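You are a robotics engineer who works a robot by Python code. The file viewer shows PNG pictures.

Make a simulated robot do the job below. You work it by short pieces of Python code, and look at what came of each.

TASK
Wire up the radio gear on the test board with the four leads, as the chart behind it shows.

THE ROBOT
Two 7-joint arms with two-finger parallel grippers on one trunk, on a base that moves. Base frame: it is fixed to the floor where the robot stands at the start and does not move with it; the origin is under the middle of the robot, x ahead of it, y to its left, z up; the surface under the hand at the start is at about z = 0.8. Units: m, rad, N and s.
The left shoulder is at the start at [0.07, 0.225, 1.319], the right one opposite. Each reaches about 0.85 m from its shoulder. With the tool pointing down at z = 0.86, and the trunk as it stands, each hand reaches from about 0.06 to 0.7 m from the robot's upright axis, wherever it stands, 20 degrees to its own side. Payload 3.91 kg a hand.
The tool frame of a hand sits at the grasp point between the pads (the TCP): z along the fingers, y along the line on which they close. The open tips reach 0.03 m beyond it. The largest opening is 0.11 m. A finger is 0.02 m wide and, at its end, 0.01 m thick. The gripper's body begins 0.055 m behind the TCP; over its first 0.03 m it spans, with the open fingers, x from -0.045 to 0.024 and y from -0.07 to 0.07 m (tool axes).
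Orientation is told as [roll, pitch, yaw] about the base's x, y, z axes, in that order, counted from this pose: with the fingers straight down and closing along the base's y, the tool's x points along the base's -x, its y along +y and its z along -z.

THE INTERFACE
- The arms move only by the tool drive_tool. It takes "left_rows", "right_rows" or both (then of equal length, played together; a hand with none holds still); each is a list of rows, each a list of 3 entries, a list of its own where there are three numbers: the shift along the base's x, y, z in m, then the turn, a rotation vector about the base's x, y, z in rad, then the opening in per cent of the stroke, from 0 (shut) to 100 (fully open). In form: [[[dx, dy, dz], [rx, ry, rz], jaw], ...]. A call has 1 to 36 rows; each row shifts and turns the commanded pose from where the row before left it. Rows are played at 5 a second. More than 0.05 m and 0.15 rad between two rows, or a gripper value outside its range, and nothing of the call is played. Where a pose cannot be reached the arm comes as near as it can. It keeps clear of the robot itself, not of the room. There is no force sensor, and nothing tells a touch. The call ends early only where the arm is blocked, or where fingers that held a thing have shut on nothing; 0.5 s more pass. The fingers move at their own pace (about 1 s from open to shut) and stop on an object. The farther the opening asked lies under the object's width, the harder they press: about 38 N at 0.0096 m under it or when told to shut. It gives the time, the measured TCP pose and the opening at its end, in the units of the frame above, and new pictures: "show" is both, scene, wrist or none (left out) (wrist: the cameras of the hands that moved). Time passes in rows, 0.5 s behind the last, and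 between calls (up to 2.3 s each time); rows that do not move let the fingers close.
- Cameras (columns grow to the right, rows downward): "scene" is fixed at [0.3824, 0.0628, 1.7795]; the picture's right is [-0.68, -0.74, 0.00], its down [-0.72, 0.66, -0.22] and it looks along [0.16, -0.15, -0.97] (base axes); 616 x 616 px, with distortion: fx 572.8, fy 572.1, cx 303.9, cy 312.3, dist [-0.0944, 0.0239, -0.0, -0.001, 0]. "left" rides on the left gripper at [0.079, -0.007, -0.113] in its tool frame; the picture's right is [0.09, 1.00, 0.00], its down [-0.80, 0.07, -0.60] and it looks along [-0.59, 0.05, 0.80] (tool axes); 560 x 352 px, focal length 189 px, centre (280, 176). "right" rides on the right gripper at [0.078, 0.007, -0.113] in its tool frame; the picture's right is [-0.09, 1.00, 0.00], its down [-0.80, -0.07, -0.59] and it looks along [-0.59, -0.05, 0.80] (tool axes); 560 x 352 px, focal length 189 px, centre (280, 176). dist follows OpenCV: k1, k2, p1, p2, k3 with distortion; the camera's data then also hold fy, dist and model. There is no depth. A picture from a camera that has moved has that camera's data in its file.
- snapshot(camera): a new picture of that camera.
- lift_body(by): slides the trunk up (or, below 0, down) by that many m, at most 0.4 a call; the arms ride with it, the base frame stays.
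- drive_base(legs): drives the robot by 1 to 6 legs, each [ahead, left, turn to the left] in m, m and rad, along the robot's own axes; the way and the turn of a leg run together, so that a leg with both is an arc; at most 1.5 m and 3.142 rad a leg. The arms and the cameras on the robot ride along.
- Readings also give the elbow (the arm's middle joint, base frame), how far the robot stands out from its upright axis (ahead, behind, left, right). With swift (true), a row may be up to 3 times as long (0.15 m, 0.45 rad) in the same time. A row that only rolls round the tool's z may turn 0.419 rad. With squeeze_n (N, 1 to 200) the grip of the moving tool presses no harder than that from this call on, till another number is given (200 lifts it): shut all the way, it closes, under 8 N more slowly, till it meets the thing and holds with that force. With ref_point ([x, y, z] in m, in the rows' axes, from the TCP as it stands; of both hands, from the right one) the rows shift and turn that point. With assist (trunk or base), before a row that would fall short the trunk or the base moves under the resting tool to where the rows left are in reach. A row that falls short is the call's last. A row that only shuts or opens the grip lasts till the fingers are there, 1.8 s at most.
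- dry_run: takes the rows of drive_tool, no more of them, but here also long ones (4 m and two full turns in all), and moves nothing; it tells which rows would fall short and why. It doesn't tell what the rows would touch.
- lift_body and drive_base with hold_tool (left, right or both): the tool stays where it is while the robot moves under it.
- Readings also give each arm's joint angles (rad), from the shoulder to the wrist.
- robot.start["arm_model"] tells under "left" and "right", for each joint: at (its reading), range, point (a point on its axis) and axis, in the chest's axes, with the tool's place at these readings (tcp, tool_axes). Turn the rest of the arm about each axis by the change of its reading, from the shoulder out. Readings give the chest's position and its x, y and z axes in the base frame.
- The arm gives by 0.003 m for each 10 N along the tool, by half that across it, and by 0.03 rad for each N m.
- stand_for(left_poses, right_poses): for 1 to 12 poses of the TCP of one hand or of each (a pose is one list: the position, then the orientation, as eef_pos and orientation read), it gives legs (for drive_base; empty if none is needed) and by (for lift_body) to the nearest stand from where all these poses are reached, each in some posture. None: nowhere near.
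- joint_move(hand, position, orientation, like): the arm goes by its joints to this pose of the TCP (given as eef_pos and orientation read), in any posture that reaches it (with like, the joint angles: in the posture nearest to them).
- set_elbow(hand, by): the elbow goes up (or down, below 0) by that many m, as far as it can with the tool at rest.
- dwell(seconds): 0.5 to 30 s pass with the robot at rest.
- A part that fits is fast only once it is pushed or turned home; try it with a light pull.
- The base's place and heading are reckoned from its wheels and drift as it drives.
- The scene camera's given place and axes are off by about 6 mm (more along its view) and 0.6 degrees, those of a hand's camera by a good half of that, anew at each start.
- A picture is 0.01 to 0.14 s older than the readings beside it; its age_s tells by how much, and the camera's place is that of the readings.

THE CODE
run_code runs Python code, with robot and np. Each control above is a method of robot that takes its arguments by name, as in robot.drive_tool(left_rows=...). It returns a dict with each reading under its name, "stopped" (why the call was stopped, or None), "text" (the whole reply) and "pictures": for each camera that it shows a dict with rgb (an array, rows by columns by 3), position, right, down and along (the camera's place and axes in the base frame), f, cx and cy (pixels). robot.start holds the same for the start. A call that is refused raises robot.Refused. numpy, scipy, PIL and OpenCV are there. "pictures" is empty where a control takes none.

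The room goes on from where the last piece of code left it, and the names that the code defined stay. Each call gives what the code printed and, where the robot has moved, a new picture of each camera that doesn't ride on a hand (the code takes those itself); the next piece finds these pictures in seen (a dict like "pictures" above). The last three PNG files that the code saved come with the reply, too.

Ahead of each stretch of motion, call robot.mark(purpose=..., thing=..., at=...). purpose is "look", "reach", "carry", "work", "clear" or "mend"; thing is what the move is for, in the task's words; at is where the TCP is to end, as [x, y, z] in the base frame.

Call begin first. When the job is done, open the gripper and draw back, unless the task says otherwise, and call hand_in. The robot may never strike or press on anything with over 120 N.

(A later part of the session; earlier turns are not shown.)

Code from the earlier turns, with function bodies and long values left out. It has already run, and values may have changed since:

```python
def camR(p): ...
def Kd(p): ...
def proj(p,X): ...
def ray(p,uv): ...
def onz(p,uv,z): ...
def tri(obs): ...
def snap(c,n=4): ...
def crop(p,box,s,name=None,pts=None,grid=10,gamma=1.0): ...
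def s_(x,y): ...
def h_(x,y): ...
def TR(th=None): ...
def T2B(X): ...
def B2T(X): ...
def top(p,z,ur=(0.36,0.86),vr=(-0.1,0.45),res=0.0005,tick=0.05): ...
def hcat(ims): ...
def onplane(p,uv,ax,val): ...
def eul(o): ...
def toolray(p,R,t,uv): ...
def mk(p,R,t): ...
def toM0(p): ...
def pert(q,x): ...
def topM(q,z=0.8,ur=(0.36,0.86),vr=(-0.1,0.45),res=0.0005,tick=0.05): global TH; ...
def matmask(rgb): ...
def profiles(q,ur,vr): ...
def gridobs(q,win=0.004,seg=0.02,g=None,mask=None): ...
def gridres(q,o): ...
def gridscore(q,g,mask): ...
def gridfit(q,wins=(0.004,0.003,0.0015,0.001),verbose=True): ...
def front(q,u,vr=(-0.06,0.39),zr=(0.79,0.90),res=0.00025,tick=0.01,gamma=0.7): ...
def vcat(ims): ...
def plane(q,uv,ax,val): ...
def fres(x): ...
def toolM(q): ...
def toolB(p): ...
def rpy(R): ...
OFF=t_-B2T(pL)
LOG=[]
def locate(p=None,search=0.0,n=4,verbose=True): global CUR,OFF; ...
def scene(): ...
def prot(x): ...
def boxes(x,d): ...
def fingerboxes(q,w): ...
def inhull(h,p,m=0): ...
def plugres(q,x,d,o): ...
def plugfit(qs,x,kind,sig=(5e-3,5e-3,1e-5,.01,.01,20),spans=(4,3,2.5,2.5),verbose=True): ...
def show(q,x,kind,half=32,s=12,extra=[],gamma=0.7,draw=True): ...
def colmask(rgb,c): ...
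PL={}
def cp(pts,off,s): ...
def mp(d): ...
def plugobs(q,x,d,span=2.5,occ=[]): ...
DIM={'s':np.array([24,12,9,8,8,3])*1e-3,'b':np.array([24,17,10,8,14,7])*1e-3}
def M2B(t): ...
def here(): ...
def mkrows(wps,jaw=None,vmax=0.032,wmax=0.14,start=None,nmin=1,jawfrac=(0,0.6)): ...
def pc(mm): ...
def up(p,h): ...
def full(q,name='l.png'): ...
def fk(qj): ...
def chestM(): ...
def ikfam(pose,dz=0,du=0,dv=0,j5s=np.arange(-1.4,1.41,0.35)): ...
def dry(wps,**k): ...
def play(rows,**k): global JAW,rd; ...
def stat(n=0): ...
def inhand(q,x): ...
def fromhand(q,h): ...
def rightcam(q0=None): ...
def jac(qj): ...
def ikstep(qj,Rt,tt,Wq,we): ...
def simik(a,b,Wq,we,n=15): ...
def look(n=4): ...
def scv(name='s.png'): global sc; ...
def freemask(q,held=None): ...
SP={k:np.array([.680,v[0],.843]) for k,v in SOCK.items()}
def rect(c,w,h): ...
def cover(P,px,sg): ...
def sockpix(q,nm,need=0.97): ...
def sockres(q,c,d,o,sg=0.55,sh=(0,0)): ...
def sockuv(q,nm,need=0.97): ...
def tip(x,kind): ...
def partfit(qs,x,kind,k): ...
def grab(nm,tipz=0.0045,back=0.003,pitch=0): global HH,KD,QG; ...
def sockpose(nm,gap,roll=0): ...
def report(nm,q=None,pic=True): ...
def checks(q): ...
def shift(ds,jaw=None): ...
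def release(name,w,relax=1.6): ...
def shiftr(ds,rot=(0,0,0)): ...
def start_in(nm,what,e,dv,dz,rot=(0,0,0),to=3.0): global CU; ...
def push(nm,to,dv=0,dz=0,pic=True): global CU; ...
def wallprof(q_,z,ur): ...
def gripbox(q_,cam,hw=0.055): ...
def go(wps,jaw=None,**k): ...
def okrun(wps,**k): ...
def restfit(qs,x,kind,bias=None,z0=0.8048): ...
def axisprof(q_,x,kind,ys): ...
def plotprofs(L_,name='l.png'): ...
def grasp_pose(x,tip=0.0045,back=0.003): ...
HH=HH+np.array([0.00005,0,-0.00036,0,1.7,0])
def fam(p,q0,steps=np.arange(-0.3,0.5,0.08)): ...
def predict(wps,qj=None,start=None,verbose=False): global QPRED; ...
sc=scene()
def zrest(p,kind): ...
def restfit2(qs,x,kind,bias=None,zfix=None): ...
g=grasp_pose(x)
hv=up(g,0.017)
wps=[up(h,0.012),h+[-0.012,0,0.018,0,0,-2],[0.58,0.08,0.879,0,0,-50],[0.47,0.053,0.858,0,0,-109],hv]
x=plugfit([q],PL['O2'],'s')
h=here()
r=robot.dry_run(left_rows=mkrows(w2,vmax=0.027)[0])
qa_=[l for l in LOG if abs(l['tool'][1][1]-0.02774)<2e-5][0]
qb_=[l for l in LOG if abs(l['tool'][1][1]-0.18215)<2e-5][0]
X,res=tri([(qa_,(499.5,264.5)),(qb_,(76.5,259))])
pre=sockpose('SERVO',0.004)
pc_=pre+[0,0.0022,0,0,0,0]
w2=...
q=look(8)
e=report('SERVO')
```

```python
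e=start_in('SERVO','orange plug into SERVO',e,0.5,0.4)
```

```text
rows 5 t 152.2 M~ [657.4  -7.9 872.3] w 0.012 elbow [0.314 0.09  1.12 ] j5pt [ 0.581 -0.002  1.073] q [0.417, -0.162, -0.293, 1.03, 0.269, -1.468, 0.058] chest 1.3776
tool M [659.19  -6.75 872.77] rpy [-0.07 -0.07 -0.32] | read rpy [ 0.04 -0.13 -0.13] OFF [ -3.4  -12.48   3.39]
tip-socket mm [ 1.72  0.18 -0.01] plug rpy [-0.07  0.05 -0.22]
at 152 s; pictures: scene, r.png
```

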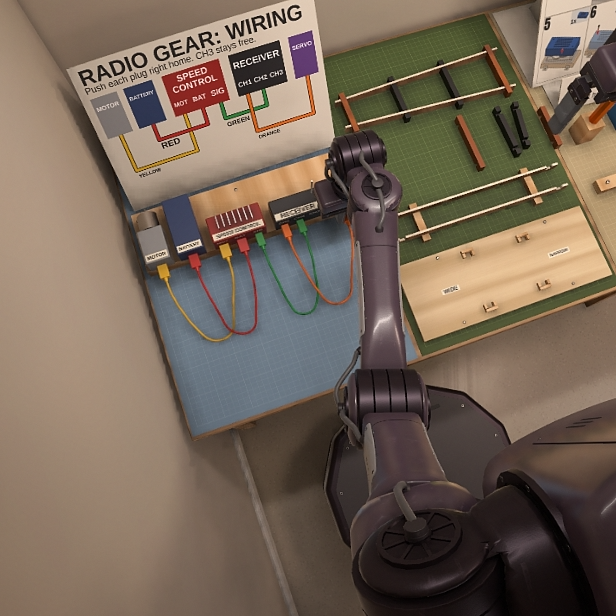

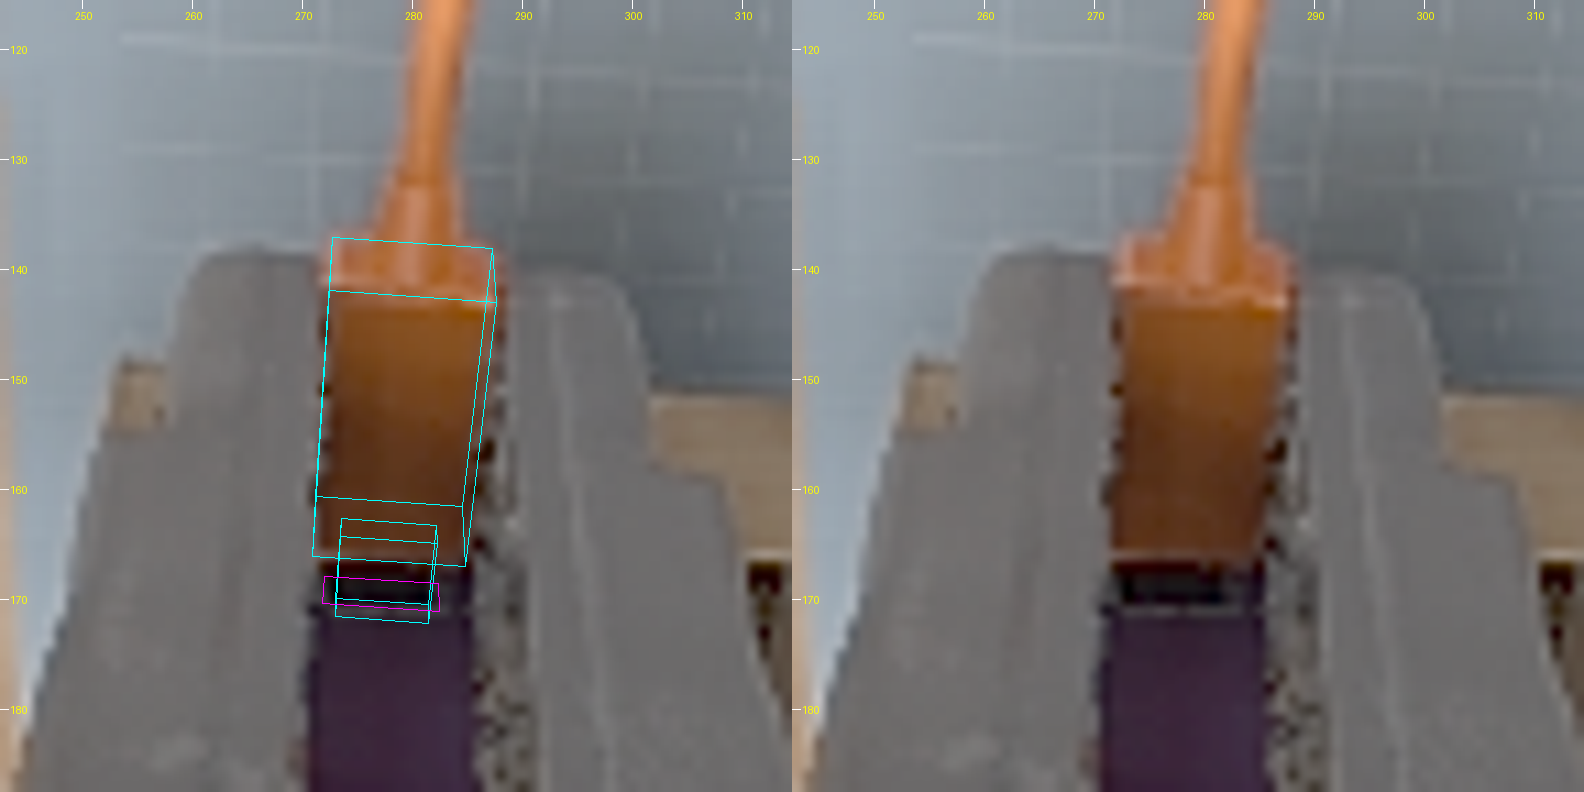

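```python
e=push('SERVO',16.4,dz=-0.1)
if e[0]+0.65*(e[2]+0.0003)>0.0080: e=push('SERVO',6.3)
full(CUR)
h=here()
wps=[up(h,0.013),[0.635,-0.004,0.895,0,-4,0],[0.56,0.02,0.925,0,-14,0],[0.50,0.05,0.955,0,-22,0]]
print(predict(wps,verbose=True))
r=robot.dry_run(left_rows=mkrows(wps)[0]);print(r['text'])
```

```text
rows 7 t 153.8 M~ [666.3  -8.4 872.5] w 0.012 elbow [0.325 0.086 1.128] j5pt [ 0.591 -0.003  1.074] q [0.471, -0.178, -0.269, 0.946, 0.255, -1.457, 0.059] chest 1.3777
tool M [666.32  -6.89 872.97] rpy [ 0.01  0.77 -0.29] | read rpy [ 0.09  0.78 -0.05] OFF [ -4.84 -12.34   4.51]
tip-socket mm [ 8.41  0.09 -0.13] plug rpy [ 0.01  0.89 -0.19]
rows 4 t 154.9 M~ [664.4  -8.4 873.3] w 0.012 elbow [0.32  0.089 1.122] j5pt [ 0.586 -0.003  1.073] q [0.436, -0.166, -0.293, 1.004, 0.267, -1.457, 0.063] chest 1.3768
tool M [665.74  -7.07 872.71] rpy [ 0.25 -0.29 -0.2 ] | read rpy [ 0.25 -0.32  0.06] OFF [ -4.02 -11.09   4.14]
tip-socket mm [8.38 0.07 0.02] plug rpy [ 0.25 -0.17 -0.1 ]
[[  0.67  -0.01   0.87  -0.29  -0.2    0.45  -0.17  -0.29   0.98   0.22  -1.45   0.1    0.32   0.09  -0.  ]
 [  0.66  -0.01   0.89  -1.39  -0.12   0.39  -0.14  -0.32   1.12   0.24  -1.51   0.1    0.31   0.1    0.  ]
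 [  0.62  -0.     0.9   -5.43   0.     0.24  -0.08  -0.39   1.36   0.28  -1.52   0.11   0.27   0.12   0.01]
 [  0.59   0.01   0.91  -9.51   0.     0.11   0.01  -0.45   1.57   0.31  -1.51   0.13   0.23   0.14   0.02]
 [  0.56   0.02   0.92 -13.51   0.    -0.01   0.1   -0.49   1.75   0.34  -1.48   0.15   0.19   0.17   0.03]
 [  0.53   0.03   0.94 -17.34   0.    -0.11   0.2   -0.53   1.91   0.38  -1.45   0.18   0.16   0.19   0.04]
 [  0.51   0.05   0.95 -21.     0.    -0.21   0.31  -0.55   2.05   0.42  -1.4    0.2    0.13   0.23   0.06]]
pred [-0.24  0.34 -0.56  2.09  0.44 -1.38  0.21] j2 min -0.166 elbow vmax 0.235 j5pt vmax 0.065 |j5| max 0.44 j6 min -1.52 max dq 0.09
True
every row is in reach
at 155 s; pictures: scene, r.png, l.png
```

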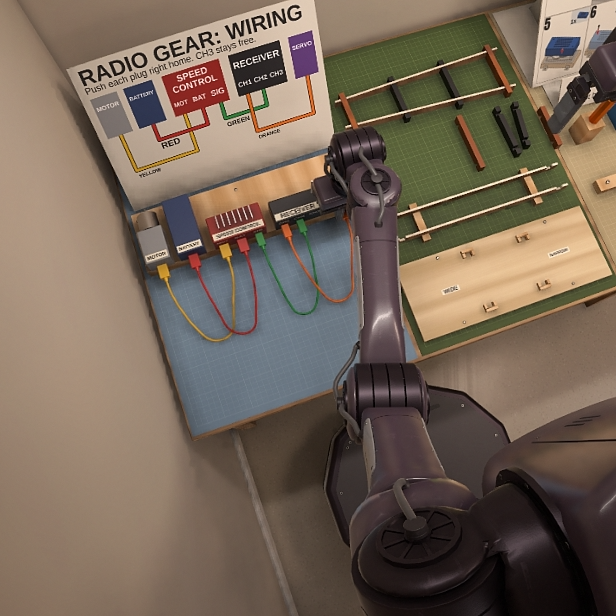

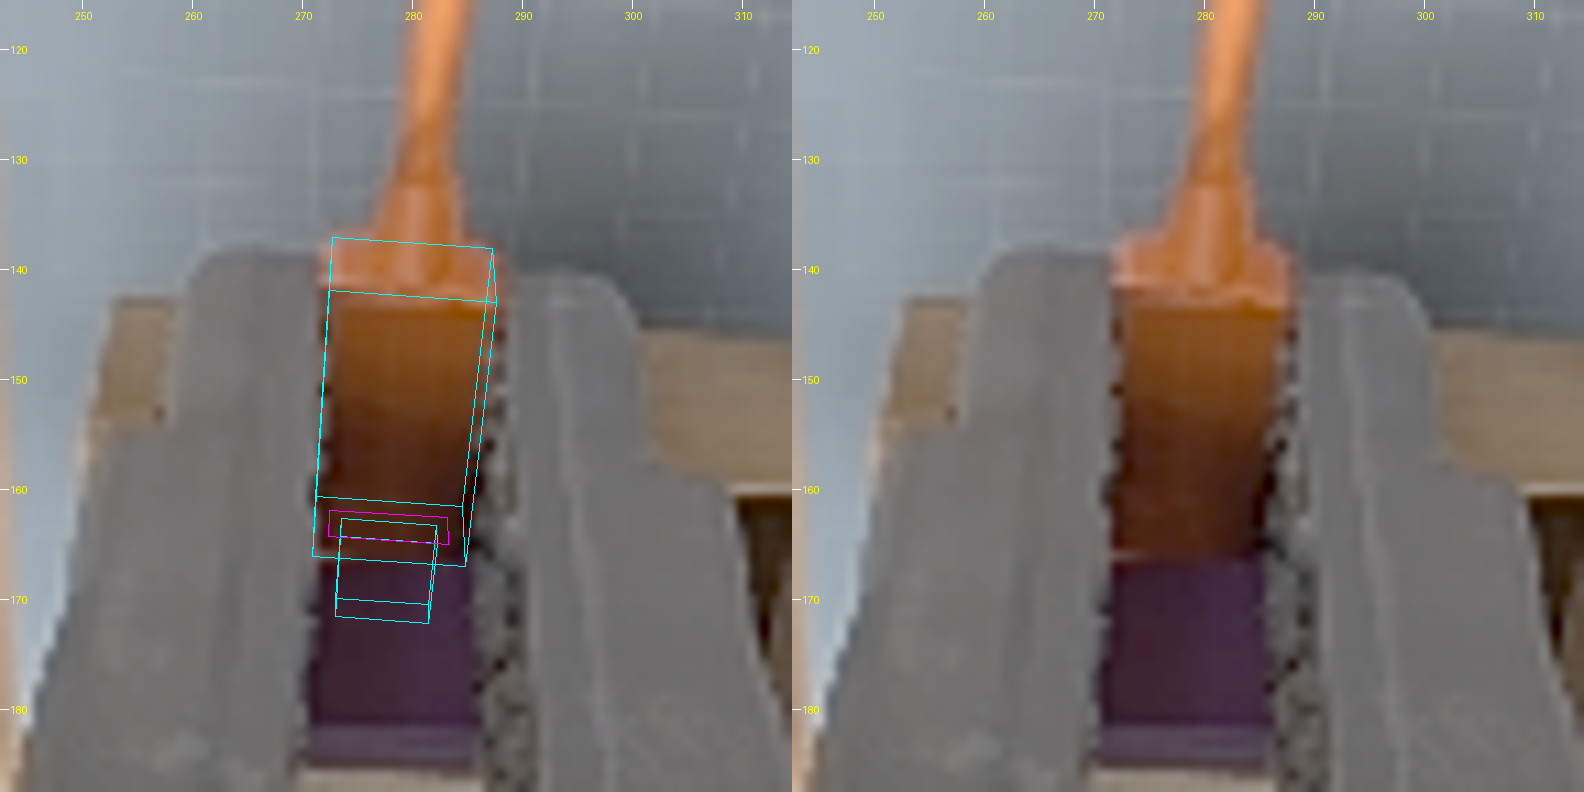

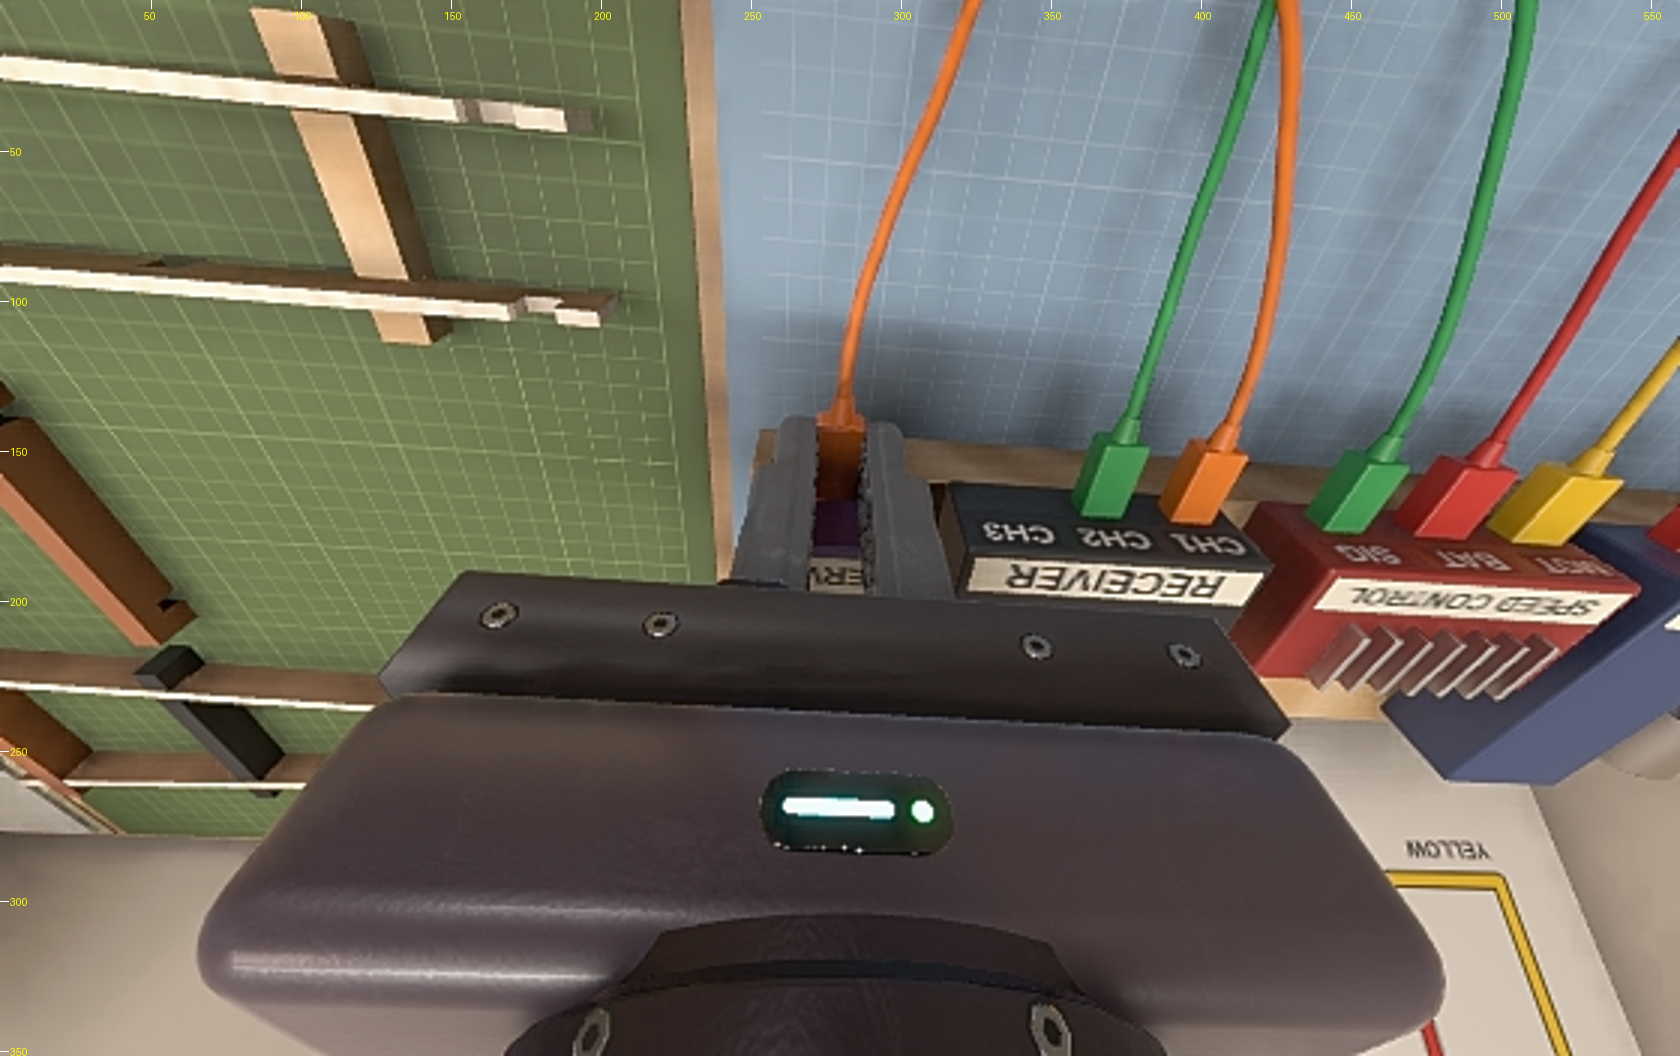

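```python
wps=[up(h,0.013),[0.635,-0.006,0.895,0,-4,0],[0.57,0.005,0.923,0,-13,0],[0.515,0.02,0.955,0,-21,0]]
okrun(wps)
h=release('orange plug in SERVO',26,relax=2.0)
robot.mark(purpose='clear',thing='wired test board',at=M2B(np.array(wps[-1])))
go(wps,jaw=100.,jawfrac=(0.2,0.95))
q=look(8);full(q);scv()
for nm,kd in [('MOTOR','b'),('BATTERY','b'),('MOT','b'),('BAT','b'),('SIG','s'),('CH1','s'),('CH2','s'),('SERVO','s')]:
    x0=np.r_[SP[nm]-[DIM[kd][0]/2,0,0],0,0,0]
    x=plugfit([sc],x0,kd,sig=(2e-3,2e-3,1e-5,.01,.01,2),spans=(2,2),verbose=False)
    print(nm,((x-x0)[:2]*1e3).round(2),x[5].round(1))
crop(sc,(60,0,380,350),4).save('r.png')
```

```text
pred [-0.11  0.33 -0.67  2.01  0.46 -1.43  0.27] j2 min -0.166 elbow vmax 0.229 j5pt vmax 0.040 |j5| max 0.46 j6 min -1.52 max dq 0.09
rows 2 t 155.8 M~ [663.7  -7.4 873.4] w 0.0259 elbow [0.32  0.089 1.123] j5pt [ 0.585 -0.003  1.074] q [0.438, -0.166, -0.293, 1.002, 0.267, -1.457, 0.063] chest 1.3776
pred [-0.11  0.32 -0.66  2.01  0.45 -1.43  0.27] j2 min -0.166 elbow vmax 0.226 j5pt vmax 0.040 |j5| max 0.45 j6 min -1.51 max dq 0.09
rows 8 t 157.9 M~ [515.1  21.  955.4] w 0.1098 elbow [0.159 0.229 1.094] j5pt [0.372 0.039 1.118] q [-0.113, 0.323, -0.672, 2.019, 0.508, -1.431, 0.229] chest 1.3778
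tool M [514.28  21.71 953.83] rpy [ -0.26 -20.83   0.16] | read rpy [ -0.19 -20.91   0.41] OFF [ -3.43 -11.08   4.56]
MOTOR [-0.   -0.14] -0.2
BATTERY [0.   0.14] -0.4
MOT [-0.   -0.07] -0.2
BAT [ 0.45 -0.27] -0.1
SIG [ 0.41 -0.1 ] 0.2
CH1 [ 0.27 -0.39] 0.1
CH2 [ 0.39 -0.58] 0.1
SERVO [ 0.37 -0.41] -0.3
at 158 s; pictures: scene, l.png, s.png, r.png
```

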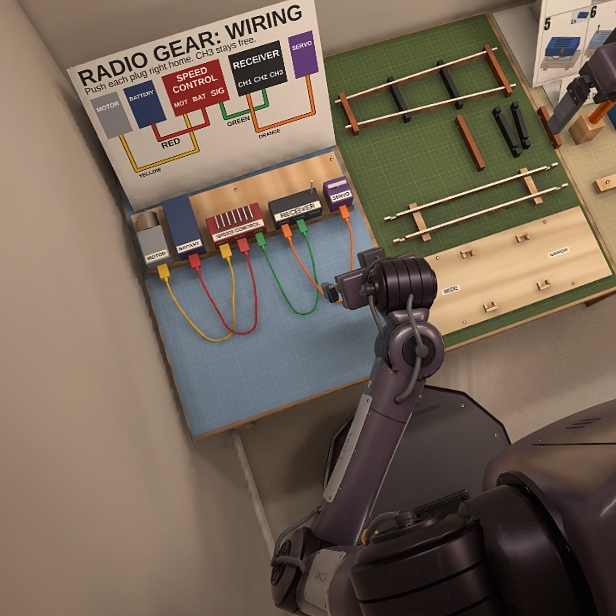

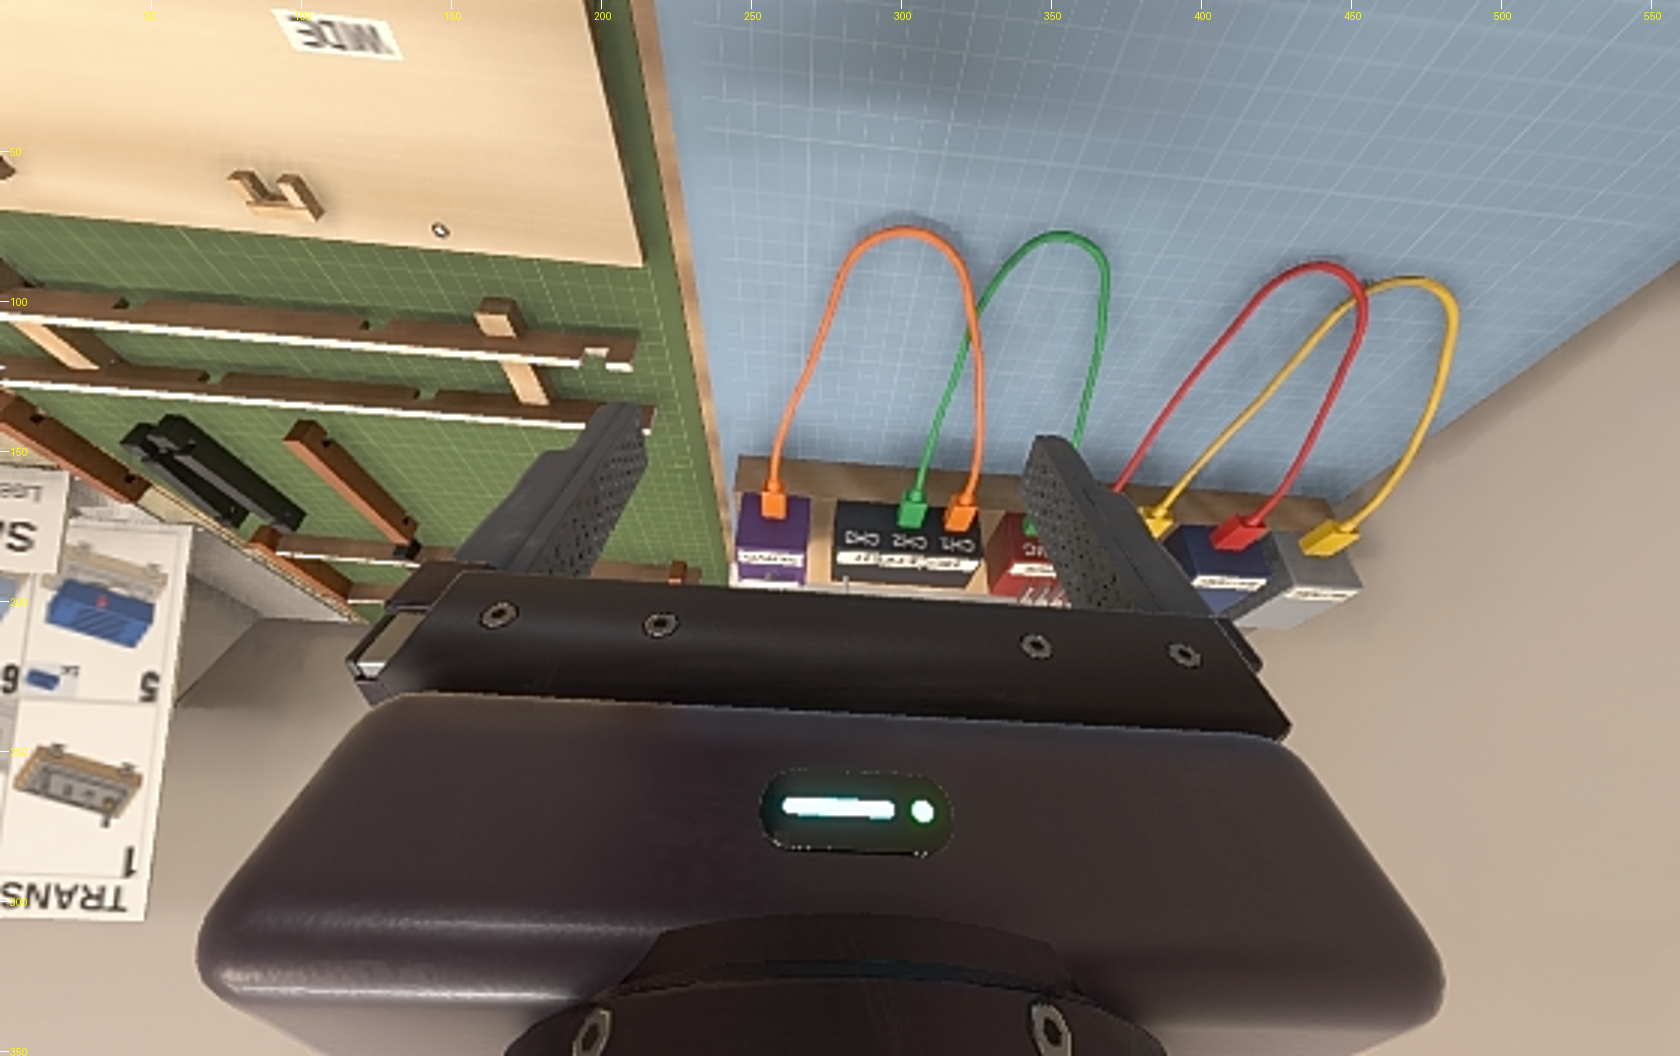

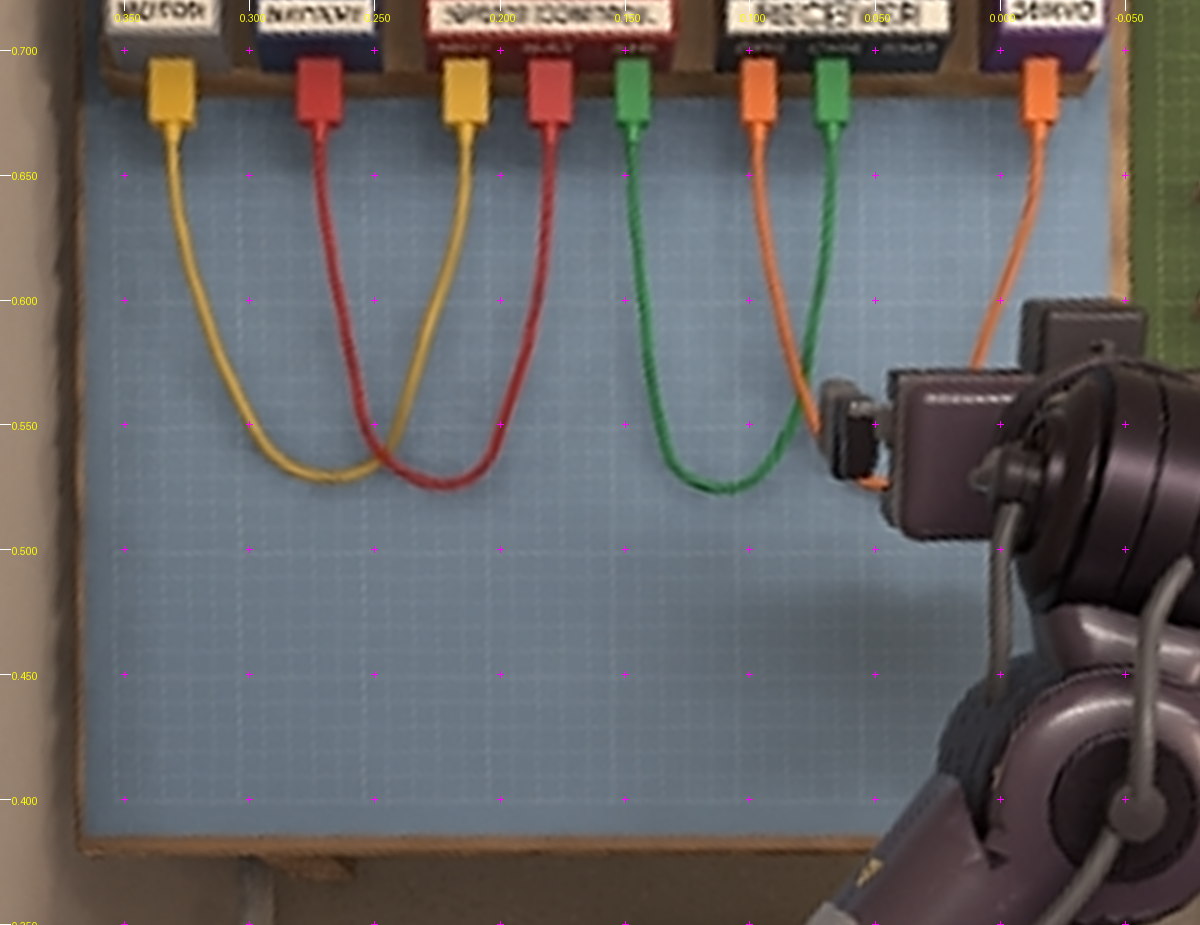

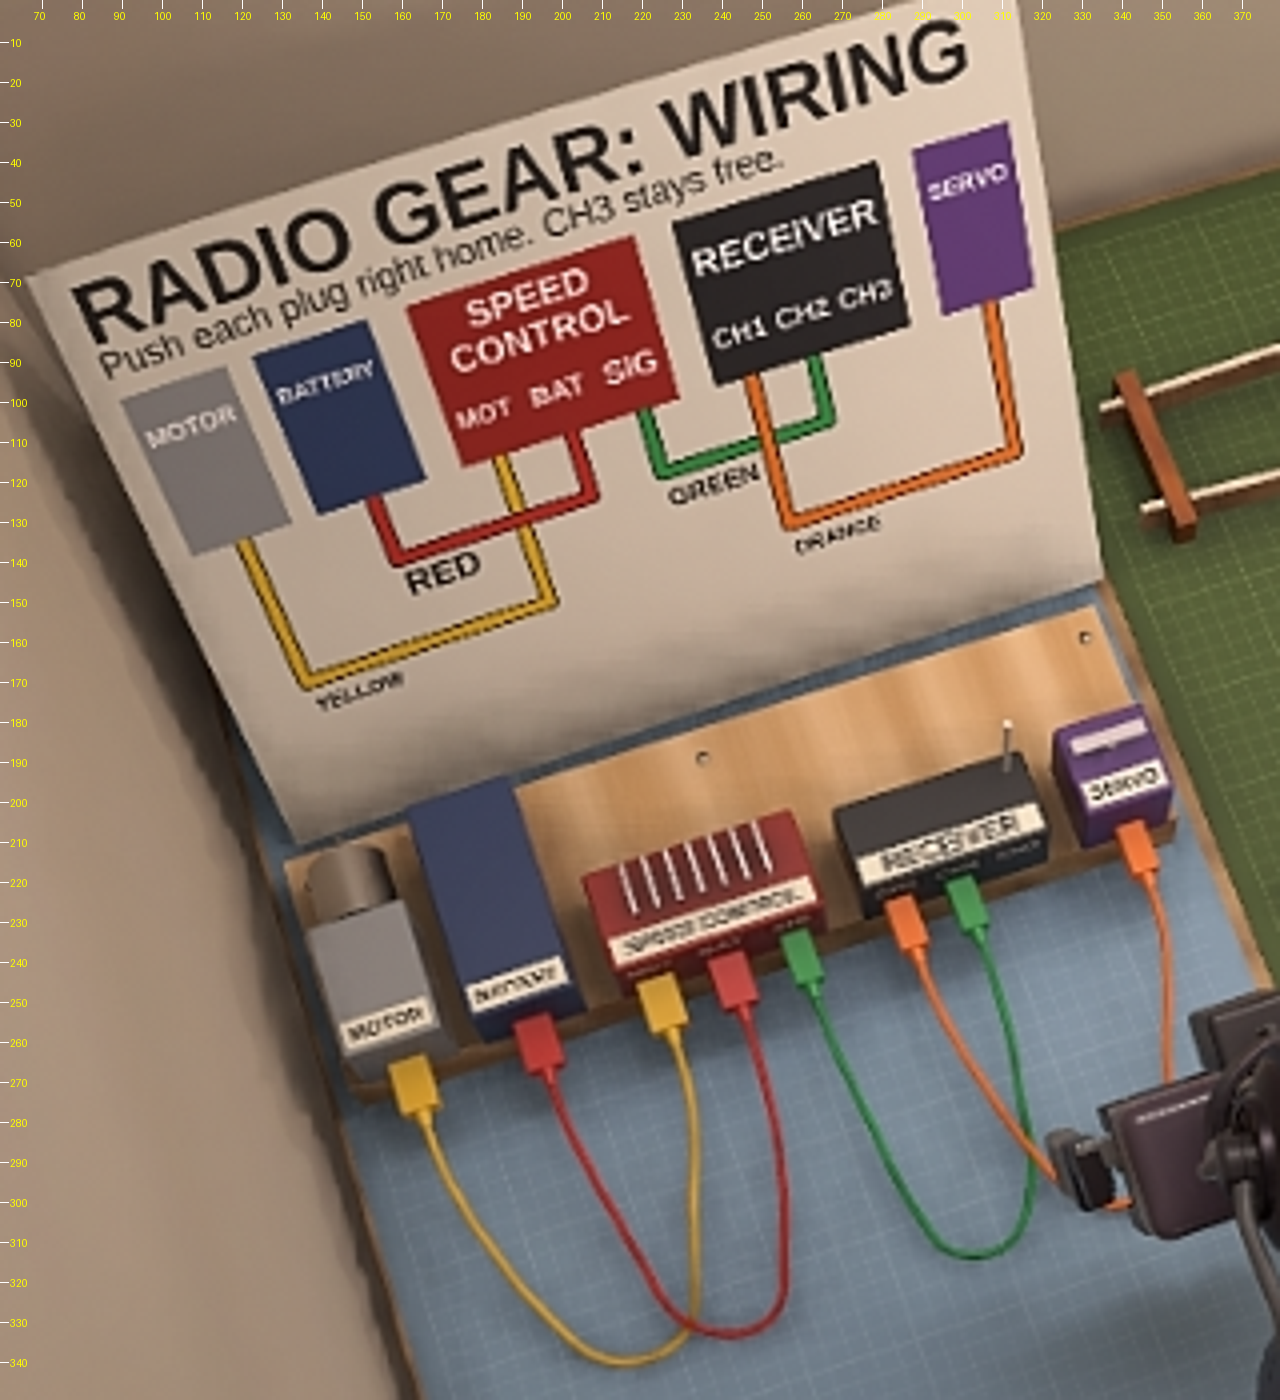

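Request:
hand_in()

```text
Handed in.
```

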